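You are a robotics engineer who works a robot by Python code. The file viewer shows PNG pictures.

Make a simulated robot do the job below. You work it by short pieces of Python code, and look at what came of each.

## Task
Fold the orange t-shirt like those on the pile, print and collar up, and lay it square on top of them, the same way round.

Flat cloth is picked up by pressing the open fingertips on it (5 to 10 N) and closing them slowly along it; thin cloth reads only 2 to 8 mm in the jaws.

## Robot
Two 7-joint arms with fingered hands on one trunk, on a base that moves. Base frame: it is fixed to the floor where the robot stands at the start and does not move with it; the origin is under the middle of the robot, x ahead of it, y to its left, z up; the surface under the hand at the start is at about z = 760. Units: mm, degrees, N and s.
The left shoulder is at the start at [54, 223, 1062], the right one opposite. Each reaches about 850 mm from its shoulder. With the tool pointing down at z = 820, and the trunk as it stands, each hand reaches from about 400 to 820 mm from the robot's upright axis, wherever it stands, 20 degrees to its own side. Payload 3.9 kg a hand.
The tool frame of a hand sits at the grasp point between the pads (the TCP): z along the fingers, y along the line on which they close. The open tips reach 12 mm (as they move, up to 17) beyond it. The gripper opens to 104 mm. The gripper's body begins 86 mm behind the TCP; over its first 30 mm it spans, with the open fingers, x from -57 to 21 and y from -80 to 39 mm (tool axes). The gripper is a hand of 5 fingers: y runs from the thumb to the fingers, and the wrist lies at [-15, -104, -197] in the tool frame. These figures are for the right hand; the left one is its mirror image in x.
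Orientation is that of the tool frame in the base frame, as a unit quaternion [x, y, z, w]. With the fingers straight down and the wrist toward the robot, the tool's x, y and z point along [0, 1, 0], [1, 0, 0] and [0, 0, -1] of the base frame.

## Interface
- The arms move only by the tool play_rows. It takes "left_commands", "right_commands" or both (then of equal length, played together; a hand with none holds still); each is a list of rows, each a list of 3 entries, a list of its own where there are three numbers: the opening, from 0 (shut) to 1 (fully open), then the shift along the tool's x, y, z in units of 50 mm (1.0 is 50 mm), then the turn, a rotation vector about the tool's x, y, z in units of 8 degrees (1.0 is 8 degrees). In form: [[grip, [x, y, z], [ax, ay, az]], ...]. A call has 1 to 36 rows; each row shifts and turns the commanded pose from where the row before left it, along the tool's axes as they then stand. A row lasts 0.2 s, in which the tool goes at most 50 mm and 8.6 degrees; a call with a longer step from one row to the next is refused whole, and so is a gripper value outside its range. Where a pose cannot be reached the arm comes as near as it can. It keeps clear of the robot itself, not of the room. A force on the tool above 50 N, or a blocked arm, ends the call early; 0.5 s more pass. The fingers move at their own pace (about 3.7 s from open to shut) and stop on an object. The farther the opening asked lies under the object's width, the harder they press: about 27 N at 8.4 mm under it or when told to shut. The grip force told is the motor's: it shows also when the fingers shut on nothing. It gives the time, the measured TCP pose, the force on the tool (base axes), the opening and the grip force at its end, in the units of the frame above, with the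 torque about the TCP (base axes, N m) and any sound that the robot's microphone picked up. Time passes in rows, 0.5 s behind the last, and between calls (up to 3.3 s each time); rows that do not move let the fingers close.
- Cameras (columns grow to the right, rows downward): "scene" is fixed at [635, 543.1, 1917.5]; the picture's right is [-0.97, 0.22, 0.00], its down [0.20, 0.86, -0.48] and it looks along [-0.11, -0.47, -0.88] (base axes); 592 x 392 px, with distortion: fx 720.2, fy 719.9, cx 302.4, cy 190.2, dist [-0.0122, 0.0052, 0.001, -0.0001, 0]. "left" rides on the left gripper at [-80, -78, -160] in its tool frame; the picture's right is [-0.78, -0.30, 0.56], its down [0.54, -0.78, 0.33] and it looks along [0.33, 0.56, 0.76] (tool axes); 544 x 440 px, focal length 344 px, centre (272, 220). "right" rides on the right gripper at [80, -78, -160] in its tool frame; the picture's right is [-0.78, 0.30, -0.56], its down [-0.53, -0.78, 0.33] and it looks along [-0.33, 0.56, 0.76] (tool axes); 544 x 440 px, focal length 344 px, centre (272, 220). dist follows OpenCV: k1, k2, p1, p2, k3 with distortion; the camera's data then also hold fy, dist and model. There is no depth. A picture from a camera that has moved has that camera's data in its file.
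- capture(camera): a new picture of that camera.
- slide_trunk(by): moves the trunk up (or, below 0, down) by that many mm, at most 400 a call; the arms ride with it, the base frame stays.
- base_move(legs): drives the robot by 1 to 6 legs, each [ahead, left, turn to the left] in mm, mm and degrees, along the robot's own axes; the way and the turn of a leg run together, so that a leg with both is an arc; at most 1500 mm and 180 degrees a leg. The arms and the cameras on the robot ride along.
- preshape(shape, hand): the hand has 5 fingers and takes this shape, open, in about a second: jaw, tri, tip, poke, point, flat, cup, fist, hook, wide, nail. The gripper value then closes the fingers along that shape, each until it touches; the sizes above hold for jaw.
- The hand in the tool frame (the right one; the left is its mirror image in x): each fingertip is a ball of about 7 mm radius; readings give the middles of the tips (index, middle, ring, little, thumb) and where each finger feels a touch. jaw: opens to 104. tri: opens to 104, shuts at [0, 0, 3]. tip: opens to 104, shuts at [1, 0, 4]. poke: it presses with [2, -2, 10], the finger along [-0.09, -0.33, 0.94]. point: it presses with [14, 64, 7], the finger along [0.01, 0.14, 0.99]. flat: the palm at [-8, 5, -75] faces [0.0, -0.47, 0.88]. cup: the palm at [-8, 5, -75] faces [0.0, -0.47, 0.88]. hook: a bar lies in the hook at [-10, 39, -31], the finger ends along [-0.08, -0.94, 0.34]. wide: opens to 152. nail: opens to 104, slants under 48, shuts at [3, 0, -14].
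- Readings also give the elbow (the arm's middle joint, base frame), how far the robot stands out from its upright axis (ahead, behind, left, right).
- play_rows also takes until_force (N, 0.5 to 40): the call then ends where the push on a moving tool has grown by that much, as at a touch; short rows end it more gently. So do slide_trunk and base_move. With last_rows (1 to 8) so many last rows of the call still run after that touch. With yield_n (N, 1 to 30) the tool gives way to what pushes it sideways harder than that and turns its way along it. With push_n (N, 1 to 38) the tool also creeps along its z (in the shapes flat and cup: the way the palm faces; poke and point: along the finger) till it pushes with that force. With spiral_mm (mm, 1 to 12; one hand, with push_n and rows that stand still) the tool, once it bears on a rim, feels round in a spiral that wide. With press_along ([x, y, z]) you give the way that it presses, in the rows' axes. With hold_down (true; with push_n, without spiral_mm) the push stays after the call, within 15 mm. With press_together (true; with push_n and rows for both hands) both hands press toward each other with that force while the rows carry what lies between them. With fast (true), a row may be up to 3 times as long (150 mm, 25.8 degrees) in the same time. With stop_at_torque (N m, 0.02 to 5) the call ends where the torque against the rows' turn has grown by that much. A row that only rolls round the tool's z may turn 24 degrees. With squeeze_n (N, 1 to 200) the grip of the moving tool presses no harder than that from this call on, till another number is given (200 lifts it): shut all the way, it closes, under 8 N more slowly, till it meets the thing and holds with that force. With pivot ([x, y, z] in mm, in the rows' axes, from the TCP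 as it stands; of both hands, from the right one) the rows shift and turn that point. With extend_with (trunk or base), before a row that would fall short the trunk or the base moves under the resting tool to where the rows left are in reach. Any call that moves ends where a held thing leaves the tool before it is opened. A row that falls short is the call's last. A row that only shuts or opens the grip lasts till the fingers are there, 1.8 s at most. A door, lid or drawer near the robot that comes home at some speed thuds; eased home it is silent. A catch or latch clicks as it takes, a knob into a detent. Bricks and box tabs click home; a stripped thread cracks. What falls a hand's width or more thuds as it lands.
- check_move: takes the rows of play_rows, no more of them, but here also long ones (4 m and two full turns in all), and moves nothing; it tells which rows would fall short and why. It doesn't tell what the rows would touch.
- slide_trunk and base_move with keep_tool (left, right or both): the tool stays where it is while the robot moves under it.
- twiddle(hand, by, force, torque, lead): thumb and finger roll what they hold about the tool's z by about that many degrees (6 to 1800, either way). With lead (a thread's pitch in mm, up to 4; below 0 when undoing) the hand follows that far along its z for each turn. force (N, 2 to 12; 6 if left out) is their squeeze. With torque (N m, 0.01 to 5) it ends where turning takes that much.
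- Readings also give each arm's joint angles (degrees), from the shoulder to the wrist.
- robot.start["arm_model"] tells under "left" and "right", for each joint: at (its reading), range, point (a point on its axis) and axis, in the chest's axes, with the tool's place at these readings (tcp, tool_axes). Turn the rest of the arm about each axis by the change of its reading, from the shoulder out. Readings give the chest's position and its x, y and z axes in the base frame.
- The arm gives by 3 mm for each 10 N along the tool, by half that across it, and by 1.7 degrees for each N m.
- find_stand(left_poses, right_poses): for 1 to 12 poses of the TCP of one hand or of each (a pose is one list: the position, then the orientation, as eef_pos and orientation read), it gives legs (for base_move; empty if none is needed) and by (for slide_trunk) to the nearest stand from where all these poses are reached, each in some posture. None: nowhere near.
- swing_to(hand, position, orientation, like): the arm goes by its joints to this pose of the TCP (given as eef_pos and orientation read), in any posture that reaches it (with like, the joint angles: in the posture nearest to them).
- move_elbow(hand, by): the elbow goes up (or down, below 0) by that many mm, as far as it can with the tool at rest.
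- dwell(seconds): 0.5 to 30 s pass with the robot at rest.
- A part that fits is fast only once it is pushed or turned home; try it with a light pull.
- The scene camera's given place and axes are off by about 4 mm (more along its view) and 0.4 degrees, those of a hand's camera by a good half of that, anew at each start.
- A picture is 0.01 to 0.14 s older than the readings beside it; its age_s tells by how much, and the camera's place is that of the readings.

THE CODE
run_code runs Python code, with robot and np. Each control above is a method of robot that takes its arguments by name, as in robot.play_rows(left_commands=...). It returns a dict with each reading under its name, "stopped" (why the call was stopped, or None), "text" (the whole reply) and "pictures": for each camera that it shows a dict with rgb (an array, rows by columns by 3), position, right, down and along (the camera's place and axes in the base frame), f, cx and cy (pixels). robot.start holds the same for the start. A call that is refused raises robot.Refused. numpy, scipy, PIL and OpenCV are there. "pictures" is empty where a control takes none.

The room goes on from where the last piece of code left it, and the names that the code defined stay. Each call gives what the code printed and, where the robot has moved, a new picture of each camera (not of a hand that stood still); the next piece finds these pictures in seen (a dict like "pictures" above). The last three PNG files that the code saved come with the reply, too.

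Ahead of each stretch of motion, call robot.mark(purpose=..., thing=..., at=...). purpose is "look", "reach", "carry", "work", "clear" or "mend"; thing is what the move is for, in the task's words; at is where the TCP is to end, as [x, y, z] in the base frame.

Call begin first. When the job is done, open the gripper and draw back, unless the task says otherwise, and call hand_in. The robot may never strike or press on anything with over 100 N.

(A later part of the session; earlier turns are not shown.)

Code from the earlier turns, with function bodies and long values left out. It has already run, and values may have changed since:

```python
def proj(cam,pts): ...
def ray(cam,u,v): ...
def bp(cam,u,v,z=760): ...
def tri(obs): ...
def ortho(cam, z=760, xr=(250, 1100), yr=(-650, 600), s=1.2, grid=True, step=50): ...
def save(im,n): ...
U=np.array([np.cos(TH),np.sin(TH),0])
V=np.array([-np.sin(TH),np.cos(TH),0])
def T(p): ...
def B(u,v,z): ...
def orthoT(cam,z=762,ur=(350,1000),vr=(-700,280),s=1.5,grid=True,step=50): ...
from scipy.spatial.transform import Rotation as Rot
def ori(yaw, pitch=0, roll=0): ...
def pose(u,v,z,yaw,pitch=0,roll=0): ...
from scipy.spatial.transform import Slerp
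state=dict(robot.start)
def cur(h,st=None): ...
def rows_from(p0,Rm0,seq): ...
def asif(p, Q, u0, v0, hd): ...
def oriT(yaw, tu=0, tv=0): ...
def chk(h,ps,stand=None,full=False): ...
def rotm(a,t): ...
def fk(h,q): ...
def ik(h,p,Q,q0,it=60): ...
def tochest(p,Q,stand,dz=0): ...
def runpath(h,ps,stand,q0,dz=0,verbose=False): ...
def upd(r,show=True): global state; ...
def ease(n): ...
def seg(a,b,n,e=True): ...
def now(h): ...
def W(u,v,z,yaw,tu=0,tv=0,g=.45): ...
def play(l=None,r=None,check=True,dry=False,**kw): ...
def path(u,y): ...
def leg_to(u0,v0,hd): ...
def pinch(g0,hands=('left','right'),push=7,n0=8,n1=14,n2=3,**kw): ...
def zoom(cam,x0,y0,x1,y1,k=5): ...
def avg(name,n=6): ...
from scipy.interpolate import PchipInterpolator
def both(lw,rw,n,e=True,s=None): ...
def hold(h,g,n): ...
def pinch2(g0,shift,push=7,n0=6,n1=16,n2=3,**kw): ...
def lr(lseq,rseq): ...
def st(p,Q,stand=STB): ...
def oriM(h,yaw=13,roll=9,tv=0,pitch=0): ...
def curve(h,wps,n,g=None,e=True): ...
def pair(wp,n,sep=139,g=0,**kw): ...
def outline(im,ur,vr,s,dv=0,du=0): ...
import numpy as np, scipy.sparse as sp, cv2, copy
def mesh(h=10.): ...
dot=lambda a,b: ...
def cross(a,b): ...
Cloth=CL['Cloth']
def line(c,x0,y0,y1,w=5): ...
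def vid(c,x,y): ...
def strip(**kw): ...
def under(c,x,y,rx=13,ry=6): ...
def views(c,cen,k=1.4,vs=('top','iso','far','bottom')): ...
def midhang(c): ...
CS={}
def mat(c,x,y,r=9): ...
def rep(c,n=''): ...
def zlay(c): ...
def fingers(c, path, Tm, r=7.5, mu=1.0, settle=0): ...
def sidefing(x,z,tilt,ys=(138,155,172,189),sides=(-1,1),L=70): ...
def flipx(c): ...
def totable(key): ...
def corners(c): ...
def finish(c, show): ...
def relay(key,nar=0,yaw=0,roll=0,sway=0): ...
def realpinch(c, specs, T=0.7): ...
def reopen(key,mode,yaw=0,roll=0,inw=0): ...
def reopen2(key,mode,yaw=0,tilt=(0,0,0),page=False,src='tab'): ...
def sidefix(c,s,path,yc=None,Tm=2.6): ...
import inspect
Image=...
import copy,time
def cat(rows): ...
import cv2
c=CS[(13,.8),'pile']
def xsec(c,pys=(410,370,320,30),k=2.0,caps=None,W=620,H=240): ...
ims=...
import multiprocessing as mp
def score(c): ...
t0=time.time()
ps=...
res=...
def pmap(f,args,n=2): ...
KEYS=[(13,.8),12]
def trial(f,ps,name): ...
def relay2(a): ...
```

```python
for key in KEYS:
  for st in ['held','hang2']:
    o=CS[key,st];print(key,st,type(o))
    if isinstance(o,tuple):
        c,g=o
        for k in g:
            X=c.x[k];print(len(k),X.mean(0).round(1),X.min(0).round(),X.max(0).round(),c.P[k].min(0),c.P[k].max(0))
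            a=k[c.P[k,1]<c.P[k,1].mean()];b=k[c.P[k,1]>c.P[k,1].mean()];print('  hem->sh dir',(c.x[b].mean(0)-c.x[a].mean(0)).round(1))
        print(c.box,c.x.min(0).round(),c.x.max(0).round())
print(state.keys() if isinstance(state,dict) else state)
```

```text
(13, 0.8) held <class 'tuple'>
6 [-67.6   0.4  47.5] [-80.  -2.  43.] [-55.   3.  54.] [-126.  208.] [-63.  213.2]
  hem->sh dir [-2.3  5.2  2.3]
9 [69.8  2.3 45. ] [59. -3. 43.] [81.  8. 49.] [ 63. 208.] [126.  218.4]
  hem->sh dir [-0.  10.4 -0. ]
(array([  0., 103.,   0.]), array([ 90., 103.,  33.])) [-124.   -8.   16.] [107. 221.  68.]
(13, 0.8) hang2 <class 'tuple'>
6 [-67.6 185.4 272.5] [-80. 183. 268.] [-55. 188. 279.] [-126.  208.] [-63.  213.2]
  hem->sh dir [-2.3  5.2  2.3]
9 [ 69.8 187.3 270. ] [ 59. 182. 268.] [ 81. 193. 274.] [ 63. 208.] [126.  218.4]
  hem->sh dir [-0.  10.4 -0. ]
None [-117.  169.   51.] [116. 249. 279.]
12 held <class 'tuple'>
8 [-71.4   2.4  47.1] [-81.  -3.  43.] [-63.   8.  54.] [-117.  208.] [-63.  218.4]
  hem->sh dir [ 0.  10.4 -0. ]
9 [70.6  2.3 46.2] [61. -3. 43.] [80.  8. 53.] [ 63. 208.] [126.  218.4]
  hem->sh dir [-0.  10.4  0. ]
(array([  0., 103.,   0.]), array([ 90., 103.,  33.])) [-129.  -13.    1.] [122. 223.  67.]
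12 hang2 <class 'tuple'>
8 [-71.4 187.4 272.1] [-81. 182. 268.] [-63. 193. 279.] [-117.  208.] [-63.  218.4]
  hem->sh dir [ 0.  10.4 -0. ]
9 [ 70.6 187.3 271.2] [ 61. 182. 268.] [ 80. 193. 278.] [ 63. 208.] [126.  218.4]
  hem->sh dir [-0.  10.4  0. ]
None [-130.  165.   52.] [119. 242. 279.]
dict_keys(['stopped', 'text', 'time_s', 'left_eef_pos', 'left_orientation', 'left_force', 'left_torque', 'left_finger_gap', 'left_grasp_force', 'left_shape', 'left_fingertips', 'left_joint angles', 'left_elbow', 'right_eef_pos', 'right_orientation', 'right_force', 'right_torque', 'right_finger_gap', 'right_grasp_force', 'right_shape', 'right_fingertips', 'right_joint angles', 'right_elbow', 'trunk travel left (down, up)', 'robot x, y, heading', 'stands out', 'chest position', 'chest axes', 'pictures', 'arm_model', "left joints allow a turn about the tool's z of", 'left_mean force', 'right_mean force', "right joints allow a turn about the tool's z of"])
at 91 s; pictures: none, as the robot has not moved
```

```python
VM=-512.6
def oriA(h,yaw=0,roll=0,tv=0):
    s=1 if h=='left' else -1
    rv=lambda a,ax:Rot.from_rotvec(np.radians(a)*np.array(ax,float)).as_matrix()
    return rv(tv,V)@rv(-s*roll,U)@rv(s*yaw,[0,0,1])@oriM(h)
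def wp(h,u,z,tv,half=68,yaw=0,roll=0,vm=VM,g=0):
    s=1 if h=='left' else -1
    return (u,vm+s*half,z,oriA(h,yaw,roll,tv),g)
def hpts(h):
    m=1 if h=='right' else -1
    P=[([6,7,4],8),([-11,7,4],8),([0,-8,3],8),([6,25,-25],10),([8,40,-55],11),([8,30,-85],14),([3,-30,-25],11),([5,-50,-55],14),([3,-55,-95],20),([-5,-20,-100],28),([-10,-50,-135],35),([-15,-104,-197],45),([80,-78,-160],26),([60,-90,-185],12)]
    return np.array([[p[0]*m,p[1],p[2]] for p,r in P],float),np.array([r for p,r in P],float)
def clear(a,b):
    (pl,rl),(pr,rr)=hpts('left'),hpts('right')
    A=a[0]+pl@a[1].T;Bq=b[0]+pr@b[1].T
    D=np.linalg.norm(A[:,None]-Bq[None],axis=-1)-rl[:,None]-rr[None];i,j=np.unravel_index(D.argmin(),D.shape);return round(D.min()),int(i),int(j)
print('now',clear(now('left'),now('right')))
for half,yaw,roll in[(33,30,25),(30,45,25),(30,45,35),(33,40,35),(33,35,30),(28,50,40),(38,45,30)]:
    f=lambda h:[wp(h,670,890,-30),wp(h,740,985,-15,half=60,yaw=yaw*.2,roll=roll*.3),wp(h,820,1045,-5,half,yaw,roll),wp(h,780,990,-10,half,yaw,roll),wp(h,700,925,-22,half,yaw,roll),wp(h,650,865,-35,half,yaw,roll),wp(h,640,835,-39,half,yaw,roll),wp(h,630,821,-39)]
    l,r=both(f('left'),f('right'),36)
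    print(half,yaw,roll,min(clear(a,b) for a,b in zip(l,r)),lr(l,r)[:500])
```

```text
now (12, 12, 12)
33 30 25 (1, 12, 12) every row is in reach
30 45 25 (-21, 12, 12) every row is in reach
30 45 35 (6, 12, 12) every row is in reach
33 40 35 (11, 12, 12) every row is in reach
33 35 30 (7, 12, 12) every row is in reach
28 50 40 (8, 12, 12) every row is in reach
38 45 30 (4, 12, 12) every row is in reach
at 91 s; pictures: scene
```

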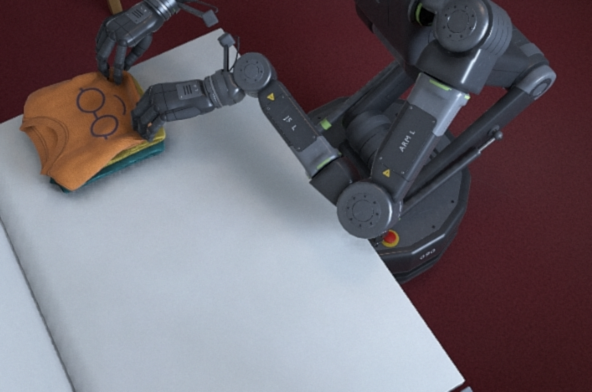

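```python
Mx=np.array([-V,U,[0,0,1.]])   # base dirs -> model dirs
def toM(p,Q):
    t=T(p);return np.array([-(t[1]+511.5),t[0]-609,t[2]-760]),Mx@Q
def drive(c,G,l,r,dt_row=.2,start=None):
    # G: [(idx,local)] ; l,r: lists of (p,Q,g) incl. start pose
    n=int(round((len(l)-1)*dt_row/4e-4));ts=np.linspace(0,1,len(l));tt=np.arange(n+1)/n;tr=[]
    for s in(l,r):
        m=[toM(p,Q) for p,Q,_ in s]
        tr.append((PchipInterpolator(ts,np.array([a for a,b in m]))(tt),Slerp(ts,Rot.from_matrix([b for a,b in m]))(tt).as_matrix()))
    def fn(f,F,dt):
        k=min(n,int(round(f*n)));c.pins=[(i,P[k]+loc@Q[k].T) for (i,loc),(P,Q) in zip(G,tr)]
    c.run((len(l)-1)*dt_row,fn)
def path(fl,n,frm=None):
    # fl(h)-> list of waypoints, first is the start ; uniform in arc length with easing
    out=[];cs=[]
    for h in('left','right'):
        w=fl(h);cs.append(([B(*a[:3]) for a in w],[a[3] for a in w],[a[4] for a in w]))
    d=np.max([[np.linalg.norm(c[0][i+1]-c[0][i])+2*np.degrees(Rot.from_matrix(c[1][i].T@c[1][i+1]).magnitude())+1 for i in range(len(c[0])-1)] for c in cs],0)
    s=np.r_[0,np.cumsum(d)];s/=s[-1];ts=np.r_[0,np.clip(ease(n),0,1)]
    for Ps,Qs,Gs in cs: out.append(list(zip(PchipInterpolator(s,np.array(Ps))(ts),Slerp(s,Rot.from_matrix(Qs))(ts).as_matrix(),np.interp(ts,s,Gs))))
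    return out
def mkheld(key):
    c,g=copy.deepcopy(CS[key,'hang2']);G=[];tg=[]
    for s,h,k in zip((-1,1),('left','right'),g):
        cen=np.array([s*68.,187,272]);d=c.x-cen
        i=np.nonzero((np.abs(d[:,0]-s*3)<12)&(d[:,2]>-17)&(np.abs(d[:,1])<25))[0]
        p1=c.x[i].copy();p1[:,1]=187+np.clip(p1[:,1]-187,-7,7)
        p,Q=toM(B(609+187,VM-s*68,760+266),oriA(h));G.append((i,(p1-p)@Q));tg.append((i,c.x[i].copy(),p1))
    def fn(f,F,dt):c.pins=[(i,a+(b-a)*min(1,2*f)) for i,a,b in tg]
    c.run(.4,fn);c.box=(np.array([0,103,0.]),np.array([90,103,33.]))
    l,r=path(lambda h:[wp(h,796,1026,0),wp(h,825,1026,0)],3);drive(c,G,l,r);c.run(.2)
    l,r=path(lambda h:[wp(h,825,1026,0),wp(h,812,996,-5),wp(h,770,975,-10),wp(h,700,925,-22),wp(h,650,858,-33),wp(h,633,820.5,-39)],12);drive(c,G,l,r);c.run(.1)
    return c,G
t0=time.time();res=pmap(mkheld,KEYS)
for k,r in zip(KEYS,res): CS[k,'H']=r;print(score(r[0]),[len(a) for a,b in r[1]]);rep(r[0])
Image.fromarray(cat([[views(r[0],(0,110,40),vs=('top','iso','far'))] for r in res])).save('h1.png');print(time.time()-t0)
```

```text
Traceback (most recent call last):
  File "code69", line 35, in <module>
    t0=time.time();res=pmap(mkheld,KEYS)
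                       ~~~~^^^^^^^^^^^^^
  File "code66", line 9, in pmap
    [p.start() for p in P];out=dict(q.get(timeout=170) for _ in args);[p.join() for p in P]
                               ~~~~^^^^^^^^^^^^^^^^^^^^^^^^^^^^^^^^^^
  File "code66", line 9, in <genexpr>
    [p.start() for p in P];out=dict(q.get(timeout=170) for _ in args);[p.join() for p in P]
                                    ~~~~~^^^^^^^^^^^^^
_queue.Empty
at 91 s; pictures: none, as the robot has not moved
```

```python
for p in mp.active_children(): p.terminate()
def pack(c): return {k:v for k,v in c.__dict__.items() if k in('x','v','ang','th0','h','gh','hist','key','pins','box','C','CT') and not callable(v)}
t0=time.time();res=[mkheld(k) for k in KEYS]
for k,r in zip(KEYS,res): CS[k,'H']=r;print(score(r[0]),[len(a) for a,b in r[1]]);rep(r[0])
Image.fromarray(cat([[views(r[0],(0,110,40),vs=('top','iso','far'))] for r in res])).save('h1.png');print(time.time()-t0)
print(state['time_s'],[T(state[h+'_eef_pos']).round(1) for h in('left','right')])
```

```text
{'w': 240, 'wp': 209, 'L': 216, 'h': 41, 'h90': 24} [26, 28]
 [(20, -91, 90), (60, -94, 97), (110, -103, 100), (160, -120, 111), (190, -124, 114)] y 10.0 226.0 h 41.0 24.0
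{'w': 246, 'wp': 220, 'L': 215, 'h': 42, 'h90': 26} [26, 29]
 [(20, -89, 88), (60, -102, 95), (110, -118, 109), (160, -127, 116), (190, -125, 118)] y 9.0 224.0 h 42.0 26.0
22.86638069152832
90.4 [array([ 633.1, -444.6,  820.5]), array([ 633.3, -580.7,  820.5])]
at 91 s; pictures: h1.png
```

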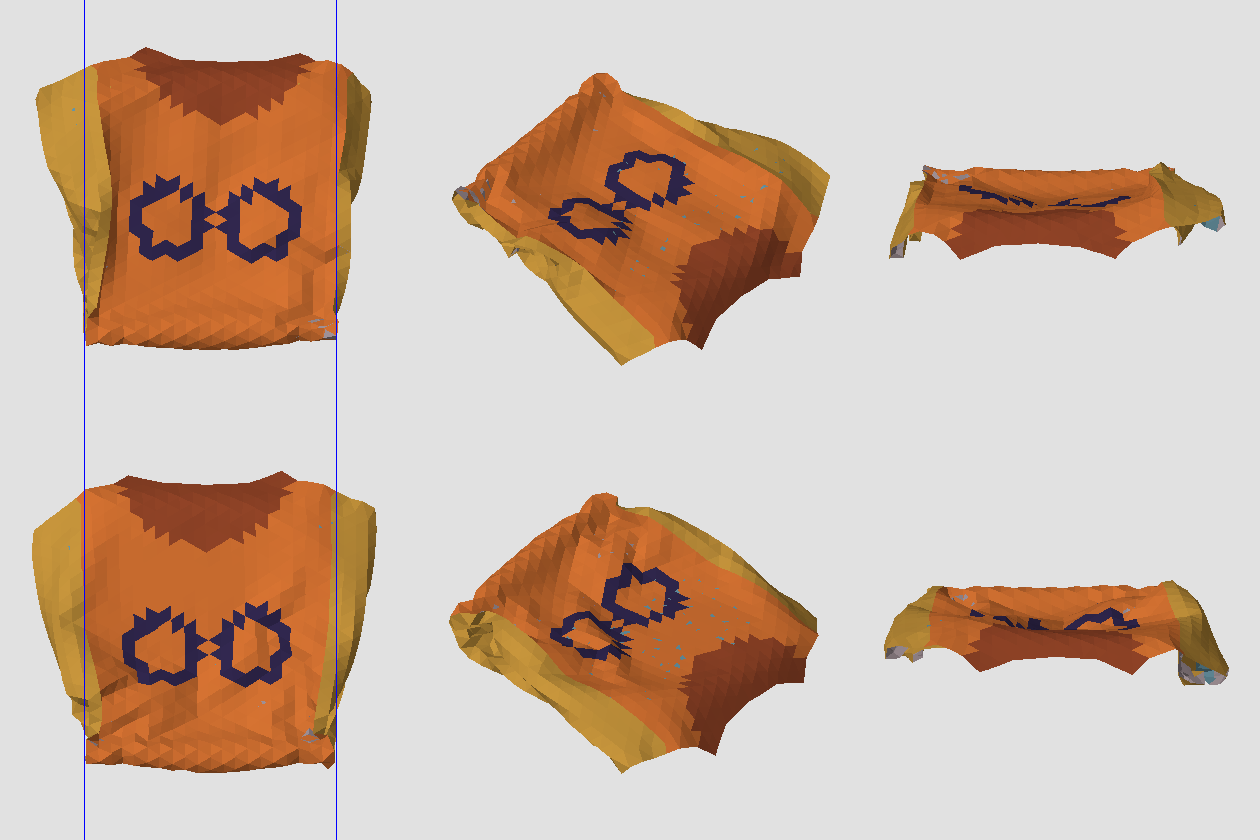

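```python
def plan(p):
    half,yaw,roll,lift=p.get('half',33),p.get('yaw',40),p.get('roll',35),p.get('lift',1)
    ye,re,he=p.get('ye',1),p.get('re',1),p.get('he',1);tvE=p.get('tvE',-39)
    A=lambda f:dict(half=68+(half-68)*f,yaw=yaw*f,roll=roll*f)
    E=lambda f:dict(half=68+(half-68)*(1+(he-1)*f),yaw=yaw*(1+(ye-1)*f),roll=roll*(1+(re-1)*f))
    if lift==1:
        up=lambda h:[wp(h,633,820.5,-39),wp(h,660,880,-32),wp(h,730,975,-18,**A(.15)),wp(h,790,1030,-5,**A(.6)),wp(h,825,1035,0,**A(1))]
        dn=lambda h:[wp(h,825,1035,0,**A(1)),wp(h,812,1000,-5,**A(1)),wp(h,770,978,-10,**A(1)),wp(h,700,928,-22,**E(.3)),wp(h,655,868,-33,**E(.7)),wp(h,638,836,tvE,**E(1))]
        n=(10,11)
    elif lift>0:
        u,z=(700,945) if lift<.6 else (745,990)
        up=lambda h:[wp(h,633,820.5,-39),wp(h,655,875,-32,**A(.2)),wp(h,u,z,-18,**A(1))]
        dn=lambda h:[wp(h,u,z,-18,**A(1)),wp(h,655,868,-33,**E(.7)),wp(h,638,836,tvE,**E(1))]
        n=(8,7)
    else:
        up=lambda h:[wp(h,633,820.5,-39),wp(h,640,850,-39,**A(1))]
        dn=lambda h:[wp(h,640,850,-39,**A(1)),wp(h,638,836,tvE,**E(1))]
        n=(7,2)
    sp=lambda h:[dn(h)[-1],wp(h,629,820.5,-39,half=p.get('end',68))]
    return [(up,n[0]),(dn,n[1]),(sp,5)]
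def relay3(a):
    key,p=a;c,G=copy.deepcopy(CS[key,'H']);ims=[]
    for j,(f,n) in enumerate(plan(p)):
        l,r=path(f,n);drive(c,G,l,r,p.get('dt',.16))
        if j==0:
            c.run(.15);ims.append(c.draw('far',(0,150,150),k=.9,W=280))
    c.release(.3)
    return score(c),np.vstack(ims+[c.draw('top',(0,110,40),k=1.0,W=280),c.draw('far',(0,110,40),k=1.0,W=280)[90:190]])
_=trial(relay3,[dict(),dict(lift=.7),dict(lift=.5),dict(lift=0),dict(half=40,yaw=30,roll=30),dict(ye=0,re=.6,he=.5)],'m3')
```

```text
{} [195, 174, 229, 38, 30] [212, 193, 220, 39, 30]
{'lift': 0.7} [175, 157, 226, 60, 43] [185, 168, 226, 62, 42]
{'lift': 0.5} [236, 202, 224, 54, 39] [243, 218, 225, 45, 34]
{'lift': 0} [241, 211, 225, 43, 26] [254, 223, 233, 44, 24]
{'half': 40, 'yaw': 30, 'roll': 30} [197, 179, 228, 41, 30] [214, 192, 226, 37, 31]
{'ye': 0, 're': 0.6, 'he': 0.5} [190, 175, 229, 44, 32] [214, 194, 229, 39, 27]
81
at 91 s; pictures: m30.png, m31.png
```

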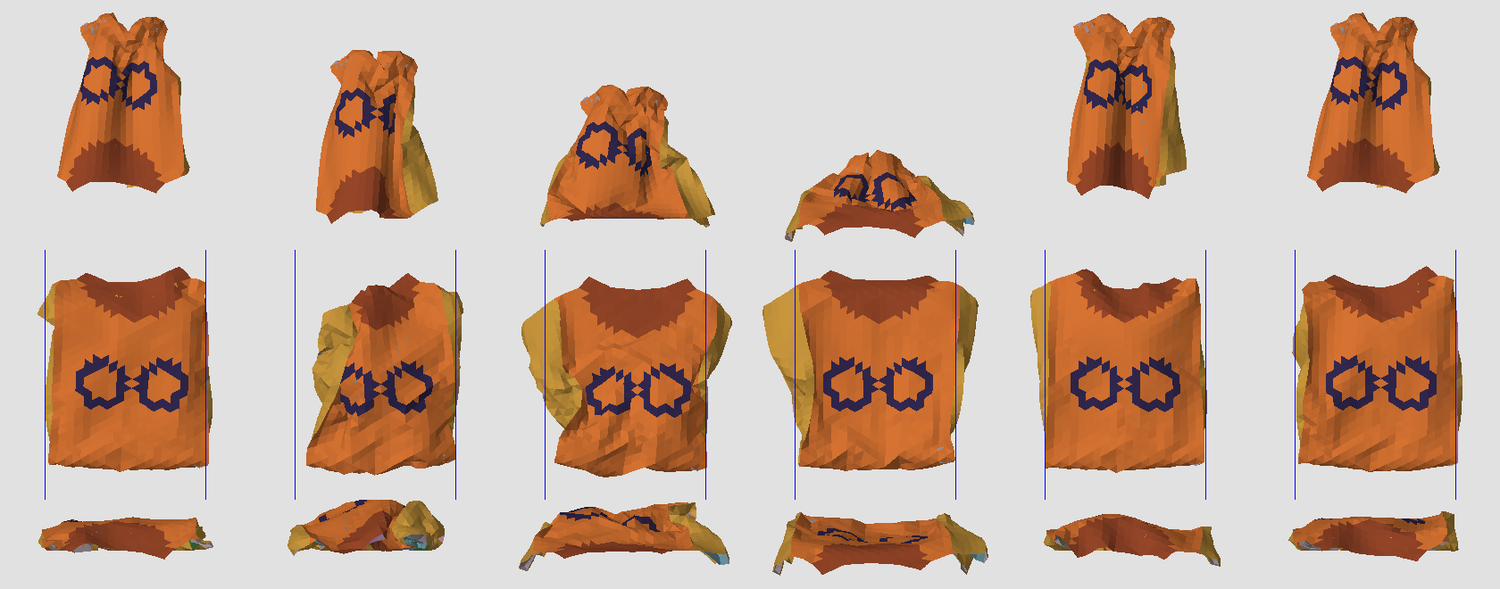

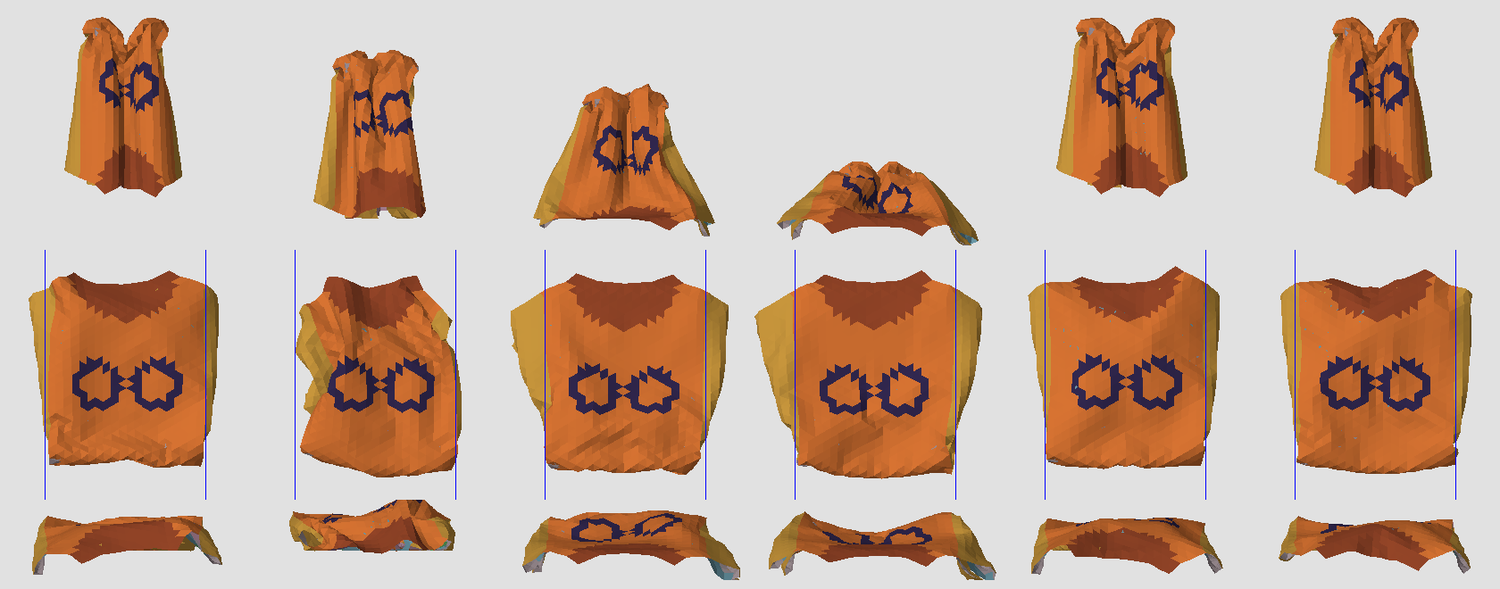

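```python
print(state['time_s'])
_=trial(relay3,[dict(dt=.2,ye=.3,re=.8,he=.8,end=67),dict(dt=.2,half=28,yaw=45,roll=40,ye=.2,re=.7,he=.7,end=67),dict(dt=.2,half=33,yaw=25,roll=35,ye=0,re=.8,he=.8,end=67),dict(dt=.2,half=33,yaw=40,roll=35,ye=0,re=.3,he=.3,end=67),dict(dt=.2,half=36,yaw=45,roll=35,ye=0,re=1,he=1,end=67),dict(dt=.2,half=28,yaw=30,roll=45,ye=0,re=.8,he=.8,end=67)],'m4')
```

```text
90.4
{'dt': 0.2, 'ye': 0.3, 're': 0.8, 'he': 0.8, 'end': 67} [195, 180, 229, 39, 30] [207, 191, 226, 44, 32]
{'dt': 0.2, 'half': 28, 'yaw': 45, 'roll': 40, 'ye': 0.2, 're': 0.7, 'he': 0.7, 'end': 67} [186, 172, 226, 41, 29] [202, 191, 226, 44, 28]
{'dt': 0.2, 'half': 33, 'yaw': 25, 'roll': 35, 'ye': 0, 're': 0.8, 'he': 0.8, 'end': 67} [186, 165, 236, 49, 35] [188, 173, 218, 53, 32]
{'dt': 0.2, 'half': 33, 'yaw': 40, 'roll': 35, 'ye': 0, 're': 0.3, 'he': 0.3, 'end': 67} [191, 178, 232, 43, 33] [204, 187, 218, 45, 32]
{'dt': 0.2, 'half': 36, 'yaw': 45, 'roll': 35, 'ye': 0, 're': 1, 'he': 1, 'end': 67} [198, 173, 226, 41, 30] [202, 191, 223, 41, 31]
{'dt': 0.2, 'half': 28, 'yaw': 30, 'roll': 45, 'ye': 0, 're': 0.8, 'he': 0.8, 'end': 67} [194, 176, 240, 43, 32] [211, 192, 225, 40, 28]
101
at 91 s; pictures: m40.png, m41.png
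```

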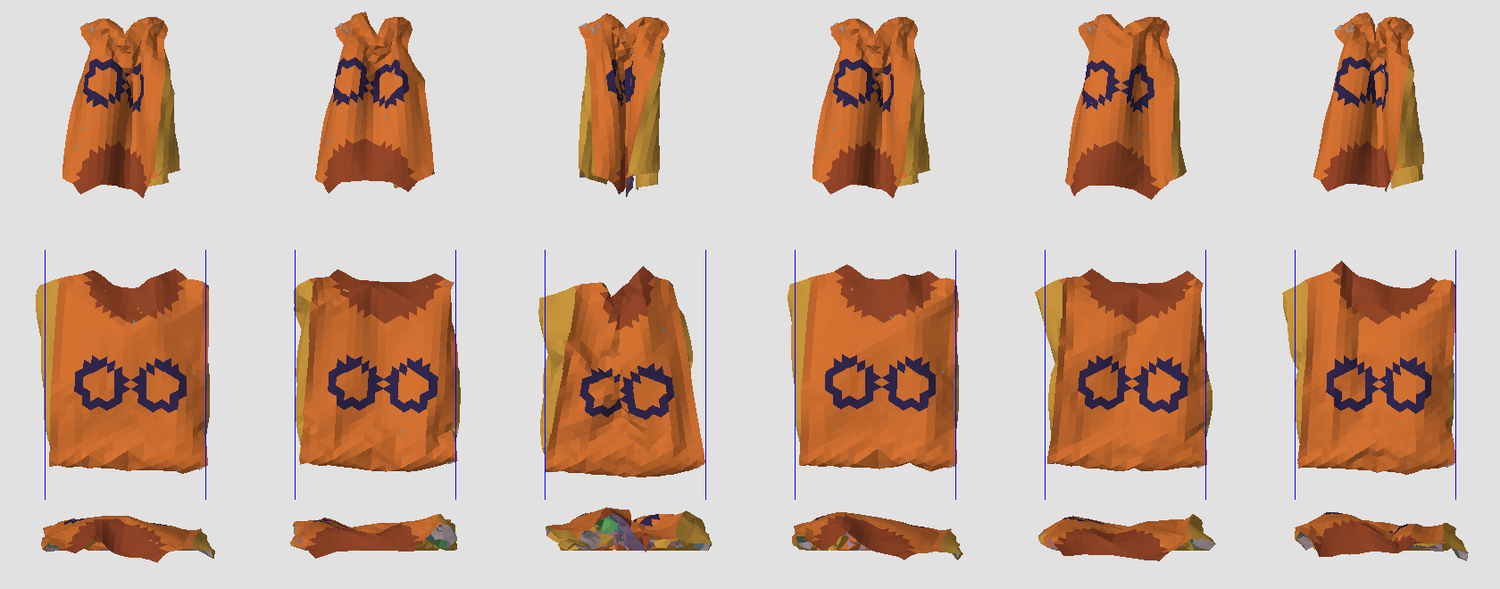

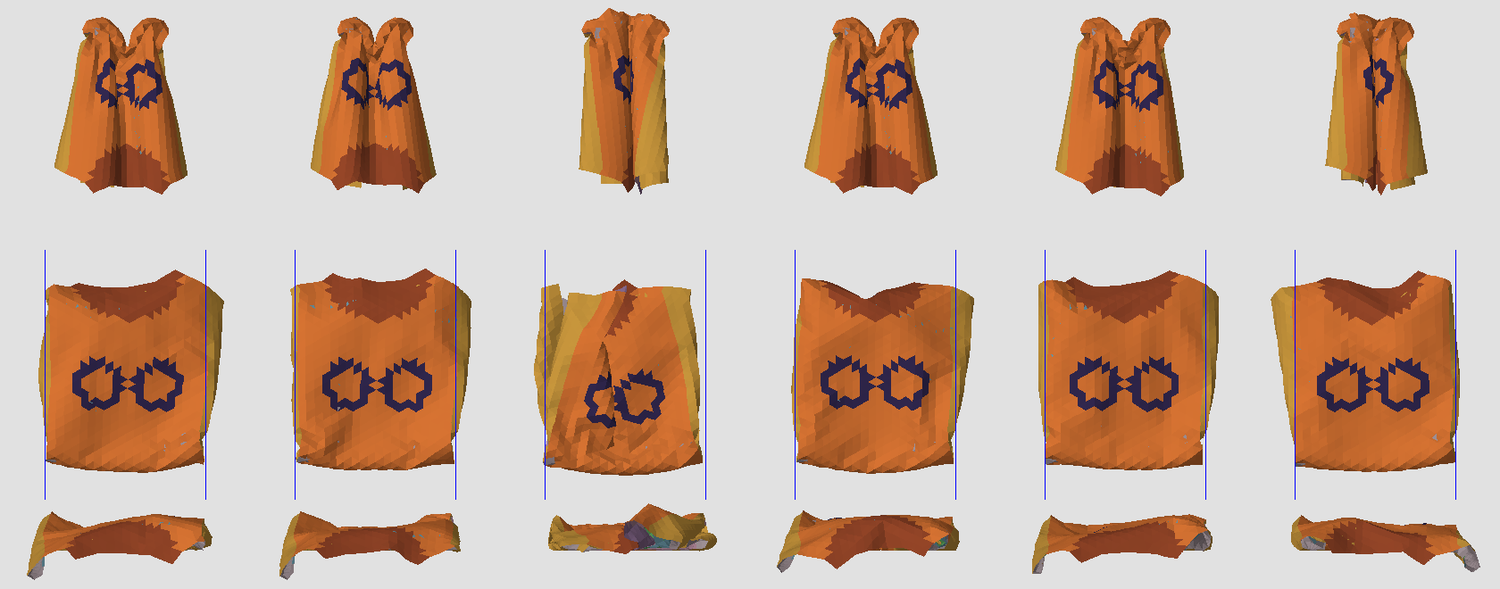

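```python
UP=[(633,820.5,-39,68,0,0),(660,880,-32,67,4,3),(730,977,-18,62,18,12),(790,1033,-5,50,36,26),(825,1038,0,33,45,38)]
DN=[UP[-1],(812,1002,-5,33,45,38),(770,978,-10,33,44,38),(700,928,-22,35,34,36),(655,868,-33,38,19,32),(638,838,-38,44,8,26),(628,820.5,-39,67,0,0)]
mk=lambda Wp,vm=VM:(lambda h:[wp(h,*w,vm=vm) for w in Wp])
def plan(p): return [(mk(p.get('up',UP)),p.get('n1',14)),(mk(p.get('dn',DN)),p.get('n2',18))]
sq=[path(f,n) for f,n in plan({})]
l=sq[0][0][1:]+sq[1][0][1:];r=sq[0][1][1:]+sq[1][1][1:]
print(lr(l,r));print([clear(a,b)[0] for a,b in zip(l,r)])
rw=rows_from(*cur('left'),l);print(max(np.linalg.norm(x[1]) for x in rw),max(np.linalg.norm(x[2]) for x in rw))
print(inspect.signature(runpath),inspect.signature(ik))
UP2=[UP[0],UP[1],UP[2],UP[3],(825,1038,0,38,42,33)]
DN2=[UP2[-1],(812,1002,-5,38,42,33),(770,978,-10,38,42,33),(700,928,-22,39,33,32),(655,868,-33,42,19,29),(638,838,-38,47,8,23),DN[-1]]
_=trial(relay3,[dict(dt=.2),dict(dt=.2,n1=16,n2=22),dict(dt=.2,up=UP2,dn=DN2)],'m5')
```

```text
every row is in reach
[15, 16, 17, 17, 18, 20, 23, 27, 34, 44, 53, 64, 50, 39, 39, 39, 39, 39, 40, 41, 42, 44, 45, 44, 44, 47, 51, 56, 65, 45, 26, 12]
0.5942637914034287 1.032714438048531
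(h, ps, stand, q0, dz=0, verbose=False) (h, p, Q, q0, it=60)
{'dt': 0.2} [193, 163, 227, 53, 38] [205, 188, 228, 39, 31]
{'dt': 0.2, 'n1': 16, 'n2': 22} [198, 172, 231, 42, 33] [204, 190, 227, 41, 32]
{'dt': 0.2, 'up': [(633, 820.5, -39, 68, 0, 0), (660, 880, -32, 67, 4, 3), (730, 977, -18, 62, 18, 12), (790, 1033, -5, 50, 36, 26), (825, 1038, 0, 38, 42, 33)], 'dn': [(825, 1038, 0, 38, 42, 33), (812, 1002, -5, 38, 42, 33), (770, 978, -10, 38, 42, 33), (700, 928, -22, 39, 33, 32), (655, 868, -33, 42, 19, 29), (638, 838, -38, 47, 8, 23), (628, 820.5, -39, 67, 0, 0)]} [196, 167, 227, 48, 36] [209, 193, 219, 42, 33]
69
at 91 s; pictures: scene, m50.png, m51.png
```

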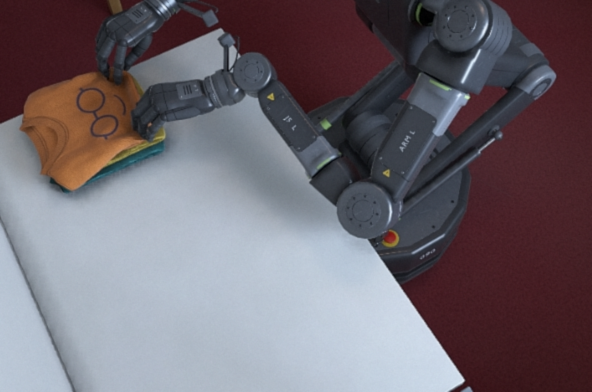

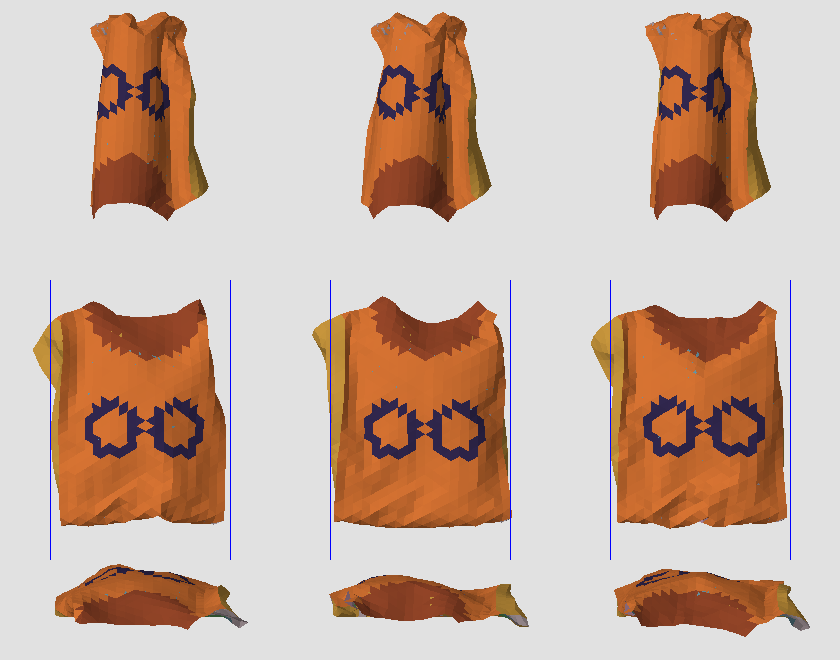

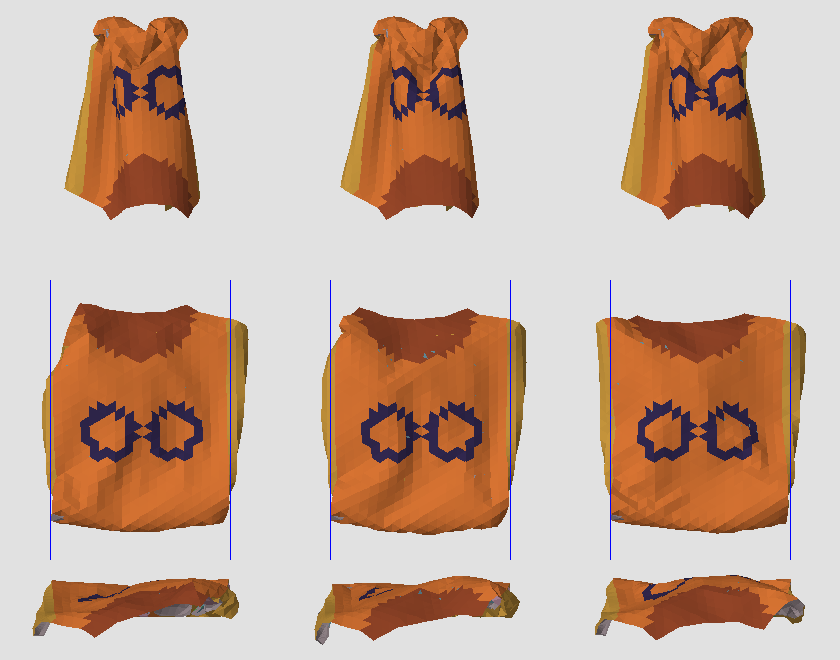

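```python
UP=[(633,820.5,-39,68,0,0),(660,880,-32,67,2,2),(730,977,-18,63,11,8),(790,1033,-5,50,30,23),(825,1038,0,36,43,35)]
l,r=path(mk(UP),15);l,r=l[1:],r[1:]
print(min(clear(a,b)[0] for a,b in zip(l,r)))
rw=rows_from(*cur('left'),l);print(max(np.linalg.norm(x[1]) for x in rw),max(np.linalg.norm(x[2]) for x in rw))
robot.mark(purpose='mend',thing='orange t-shirt',at=[float(x) for x in B(825,VM-36,1038)])
res=play(l,r)
print([T(state[h+'_elbow']).round() for h in('left','right')])
```

```text
15
0.5830792654496719 0.9834020974496976
t 94.1 stopped: None | base [222.1, -353.2, 18.2] chest [237.8, -349.9, 1065.6]
  left [ 826.1 -476.4 1036.7] F [0.0, 0.5, -0.9] gap 7.0 grip 27.2 q [100, -5, -47, 40, 49, -76, 80]
  right [ 823.4 -548.  1038.5] F [-0.5, 0.0, -0.5] gap 3.0 grip 27.1 q [102, 28, -65, 59, 76, -73, 73]
[array([ 479., -223., 1078.]), array([ 452., -764., 1087.])]
at 94 s; pictures: scene, right, left
```

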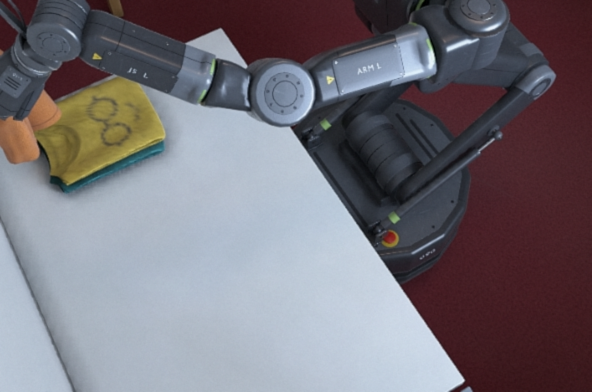

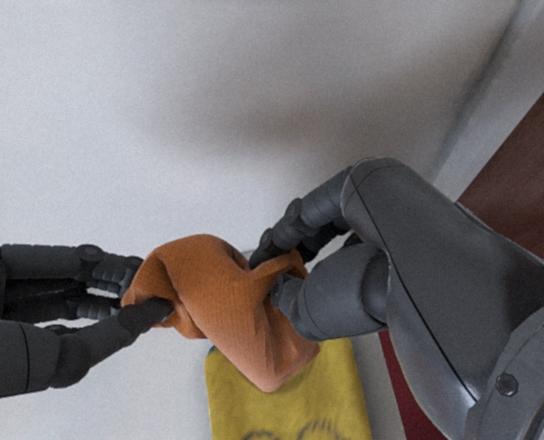

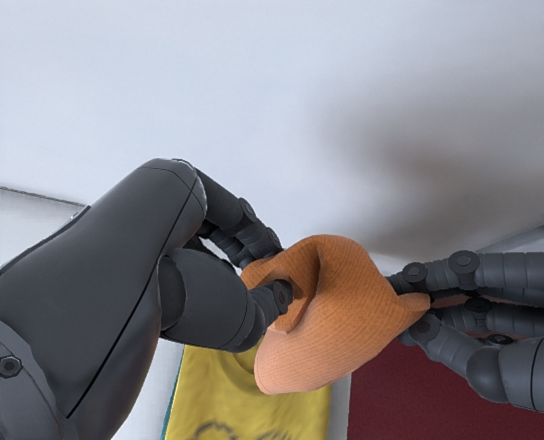

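```python
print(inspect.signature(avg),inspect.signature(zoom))
P={}
for c in['scene','left','right']:
    acc=[robot.capture(camera=c)['pictures'][c] for _ in range(5)]
    P[c]=dict(acc[-1]);P[c]['rgb']=np.mean([a['rgb'] for a in acc],0).astype(np.uint8)
def crop(c,box,k,n,gam=.75):
    a=(255*(P[c]['rgb']/255.)**gam).astype(np.uint8)
    im=Image.fromarray(a).crop(box);im.resize((im.width*k,im.height*k),Image.BICUBIC).save(n+'.png')
crop('scene',(0,40,180,210),6,'z_s');crop('left',(180,200,480,440),4,'z_l');crop('right',(80,200,380,440),4,'z_r')
```

```text
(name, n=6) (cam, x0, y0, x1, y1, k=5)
at 95 s; pictures: z_s.png, z_l.png, z_r.png
```

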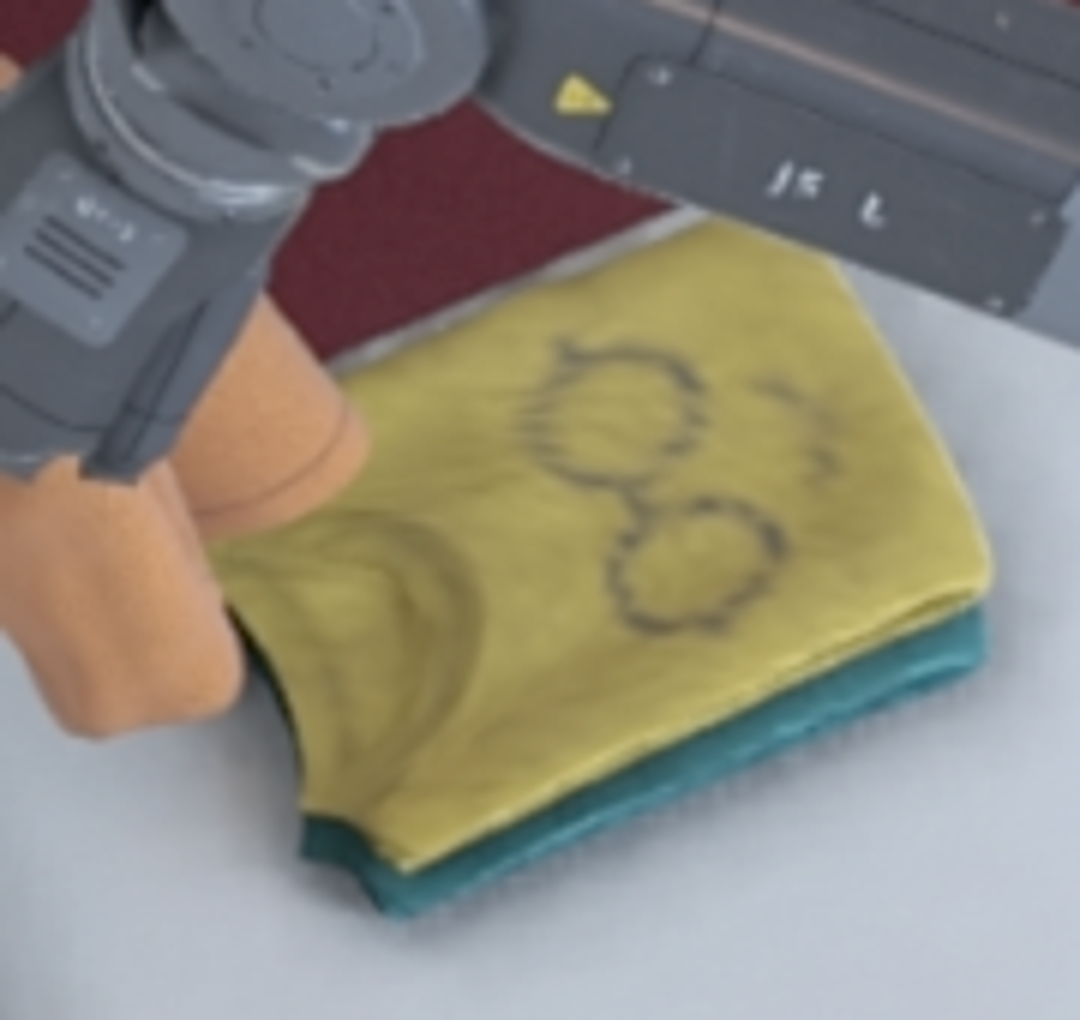

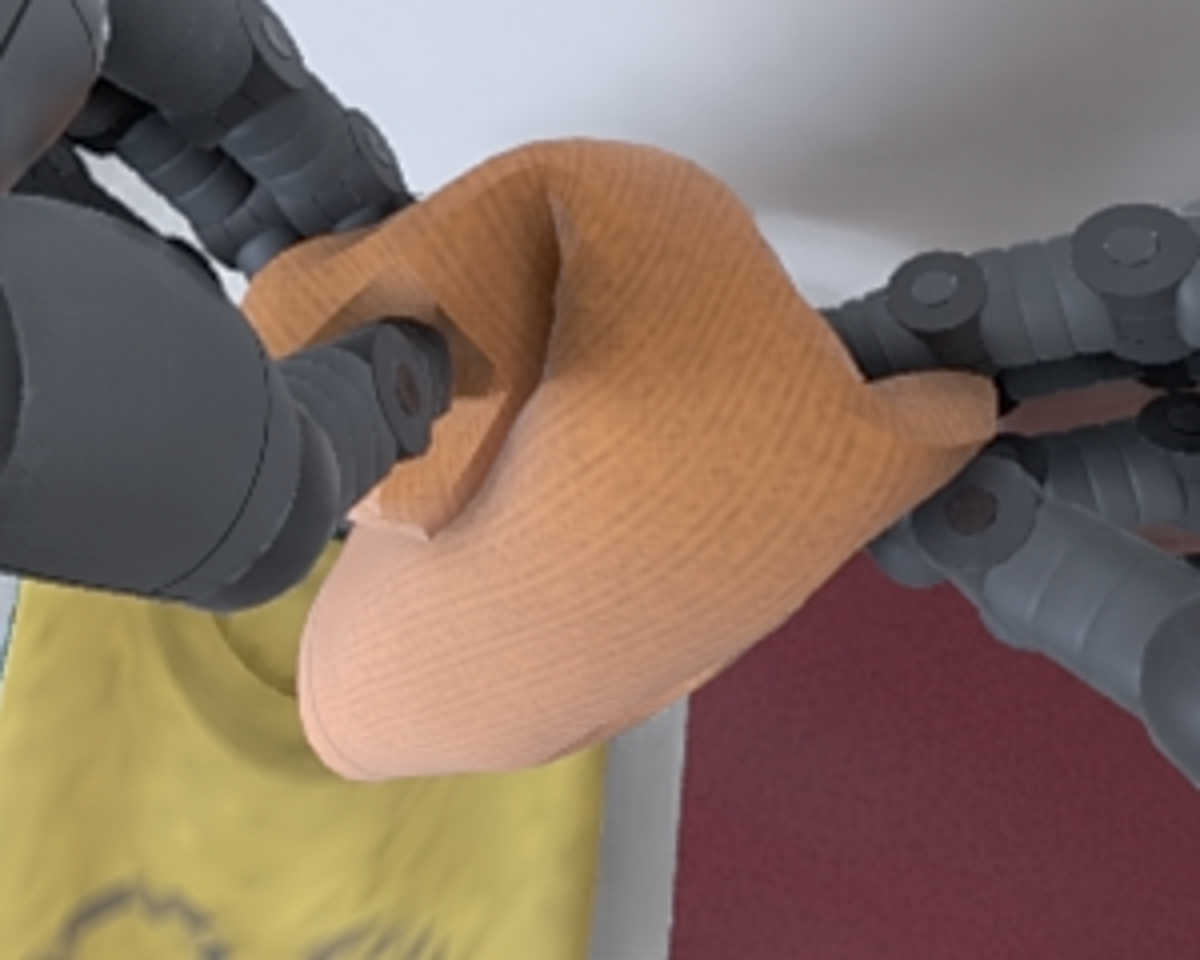

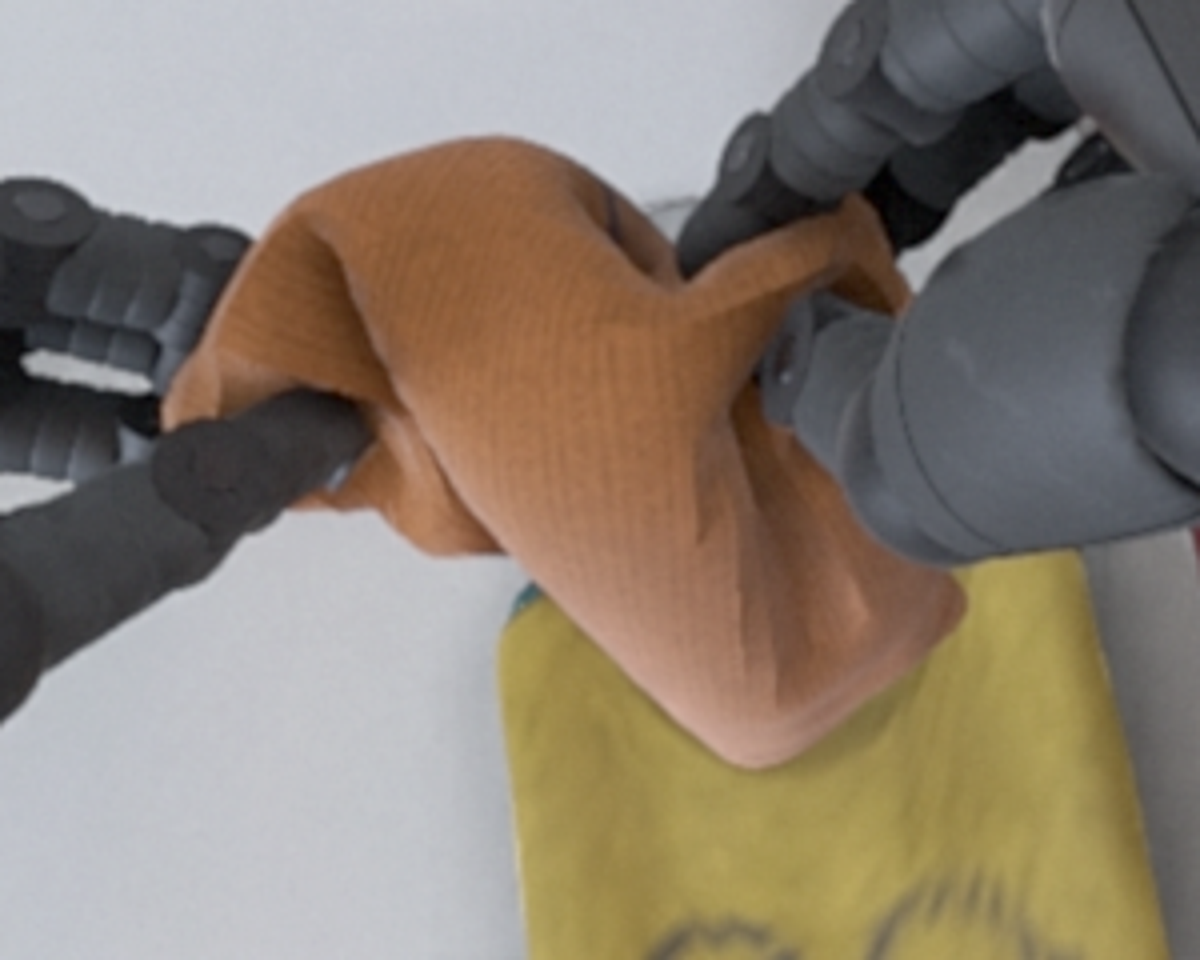

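```python
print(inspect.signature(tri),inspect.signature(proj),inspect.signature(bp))
def rays(cam,px):
    d=np.array(cam['along'])+np.array(cam['right'])*(px[0]-cam['cx'])/cam['f']+np.array(cam['down'])*(px[1]-cam['cy'])/cam['f'];return np.array(cam['position'],float),d/np.linalg.norm(d)
def tri2(obs):
    A=np.zeros((3,3));b=np.zeros(3);R_=[rays(P[c],px) for c,px in obs]
    for o,d in R_: M=np.eye(3)-np.outer(d,d);A+=M;b+=M@o
    x=np.linalg.solve(A,b);return T(x).round(),[round(np.linalg.norm(np.cross(x-o,d))) for o,d in R_]
print('hem bulge',tri2([('left',(263,392)),('right',(269,391)),('scene',(61,113))]))
print('ridge kink',tri2([('left',(317,244)),('right',(160,257))]))
print('left low',tri2([('left',(287,334)),('right',(188,338))]),tri2([('right',(188,338)),('scene',(39,157))]))
for c in P:print(c,T(P[c]['position']).round())
def MB(x): return B(609,-511.5,760)+x@Mx
def pdraw(c,cam,box,k):
    X=MB(c.x)-np.array(cam['position']);z=X@np.array(cam['along'])
    uv=np.c_[X@np.array(cam['right'])/z*cam['f']+cam['cx']-box[0],X@np.array(cam['down'])/z*cam['f']+cam['cy']-box[1]]*k
    im=np.array(Image.fromarray(cam['rgb']).crop(box).resize(((box[2]-box[0])*k,(box[3]-box[1])*k)).convert('L').convert('RGB'))
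    t=c.t;n=np.cross(c.x[t[:,1]]-c.x[t[:,0]],c.x[t[:,2]]-c.x[t[:,0]]);n/=np.linalg.norm(n,axis=1)[:,None]+1e-9
    Pc=c.P[t].mean(1)
    for i in np.argsort(-z[t].mean(1)):
        col=np.array((60,170,70) if abs(Pc[i,0])>168 else (220,180,50) if abs(Pc[i,0])>90 else (240,110,40) if Pc[i,1]>213 else (230,140,140))*(.55+.45*abs(n[i]@[.5,.6,.62]))
        cv2.fillConvexPoly(im,uv[t[i]].round().astype(np.int32),col.tolist())
    return im
BX={'scene':((0,50,130,210),3),'left':((180,200,480,440),2),'right':((80,200,380,440),2)}
def pv(c): return np.hstack([pdraw(c,P[k],*BX[k]) for k in BX]+[np.pad(c.draw('bottom',(0,215,170),k=1.2,W=300),((90,90),(0,0),(0,0)))])
real=np.hstack([np.array(Image.fromarray(P[k]['rgb']).crop(BX[k][0]).resize(((BX[k][0][2]-BX[k][0][0])*BX[k][1],480))) for k in BX])
rows=[[real]]
for key in KEYS:
    c,G=copy.deepcopy(CS[key,'H']);l,r=path(mk(UP),15);drive(c,G,l,r);c.run(.3);CS[key,'HU']=(c,G);rows.append([pv(c)])
a=cat(rows);Image.fromarray(a).resize((a.shape[1]*3//4,a.shape[0]*3//4)).save('cmp1.png')
```

```text
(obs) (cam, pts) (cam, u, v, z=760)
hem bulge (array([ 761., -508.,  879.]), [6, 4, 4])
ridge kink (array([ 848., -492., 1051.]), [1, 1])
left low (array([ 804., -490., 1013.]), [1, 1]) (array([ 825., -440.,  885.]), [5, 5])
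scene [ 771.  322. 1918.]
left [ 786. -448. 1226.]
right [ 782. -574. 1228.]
at 95 s; pictures: cmp1.png
```

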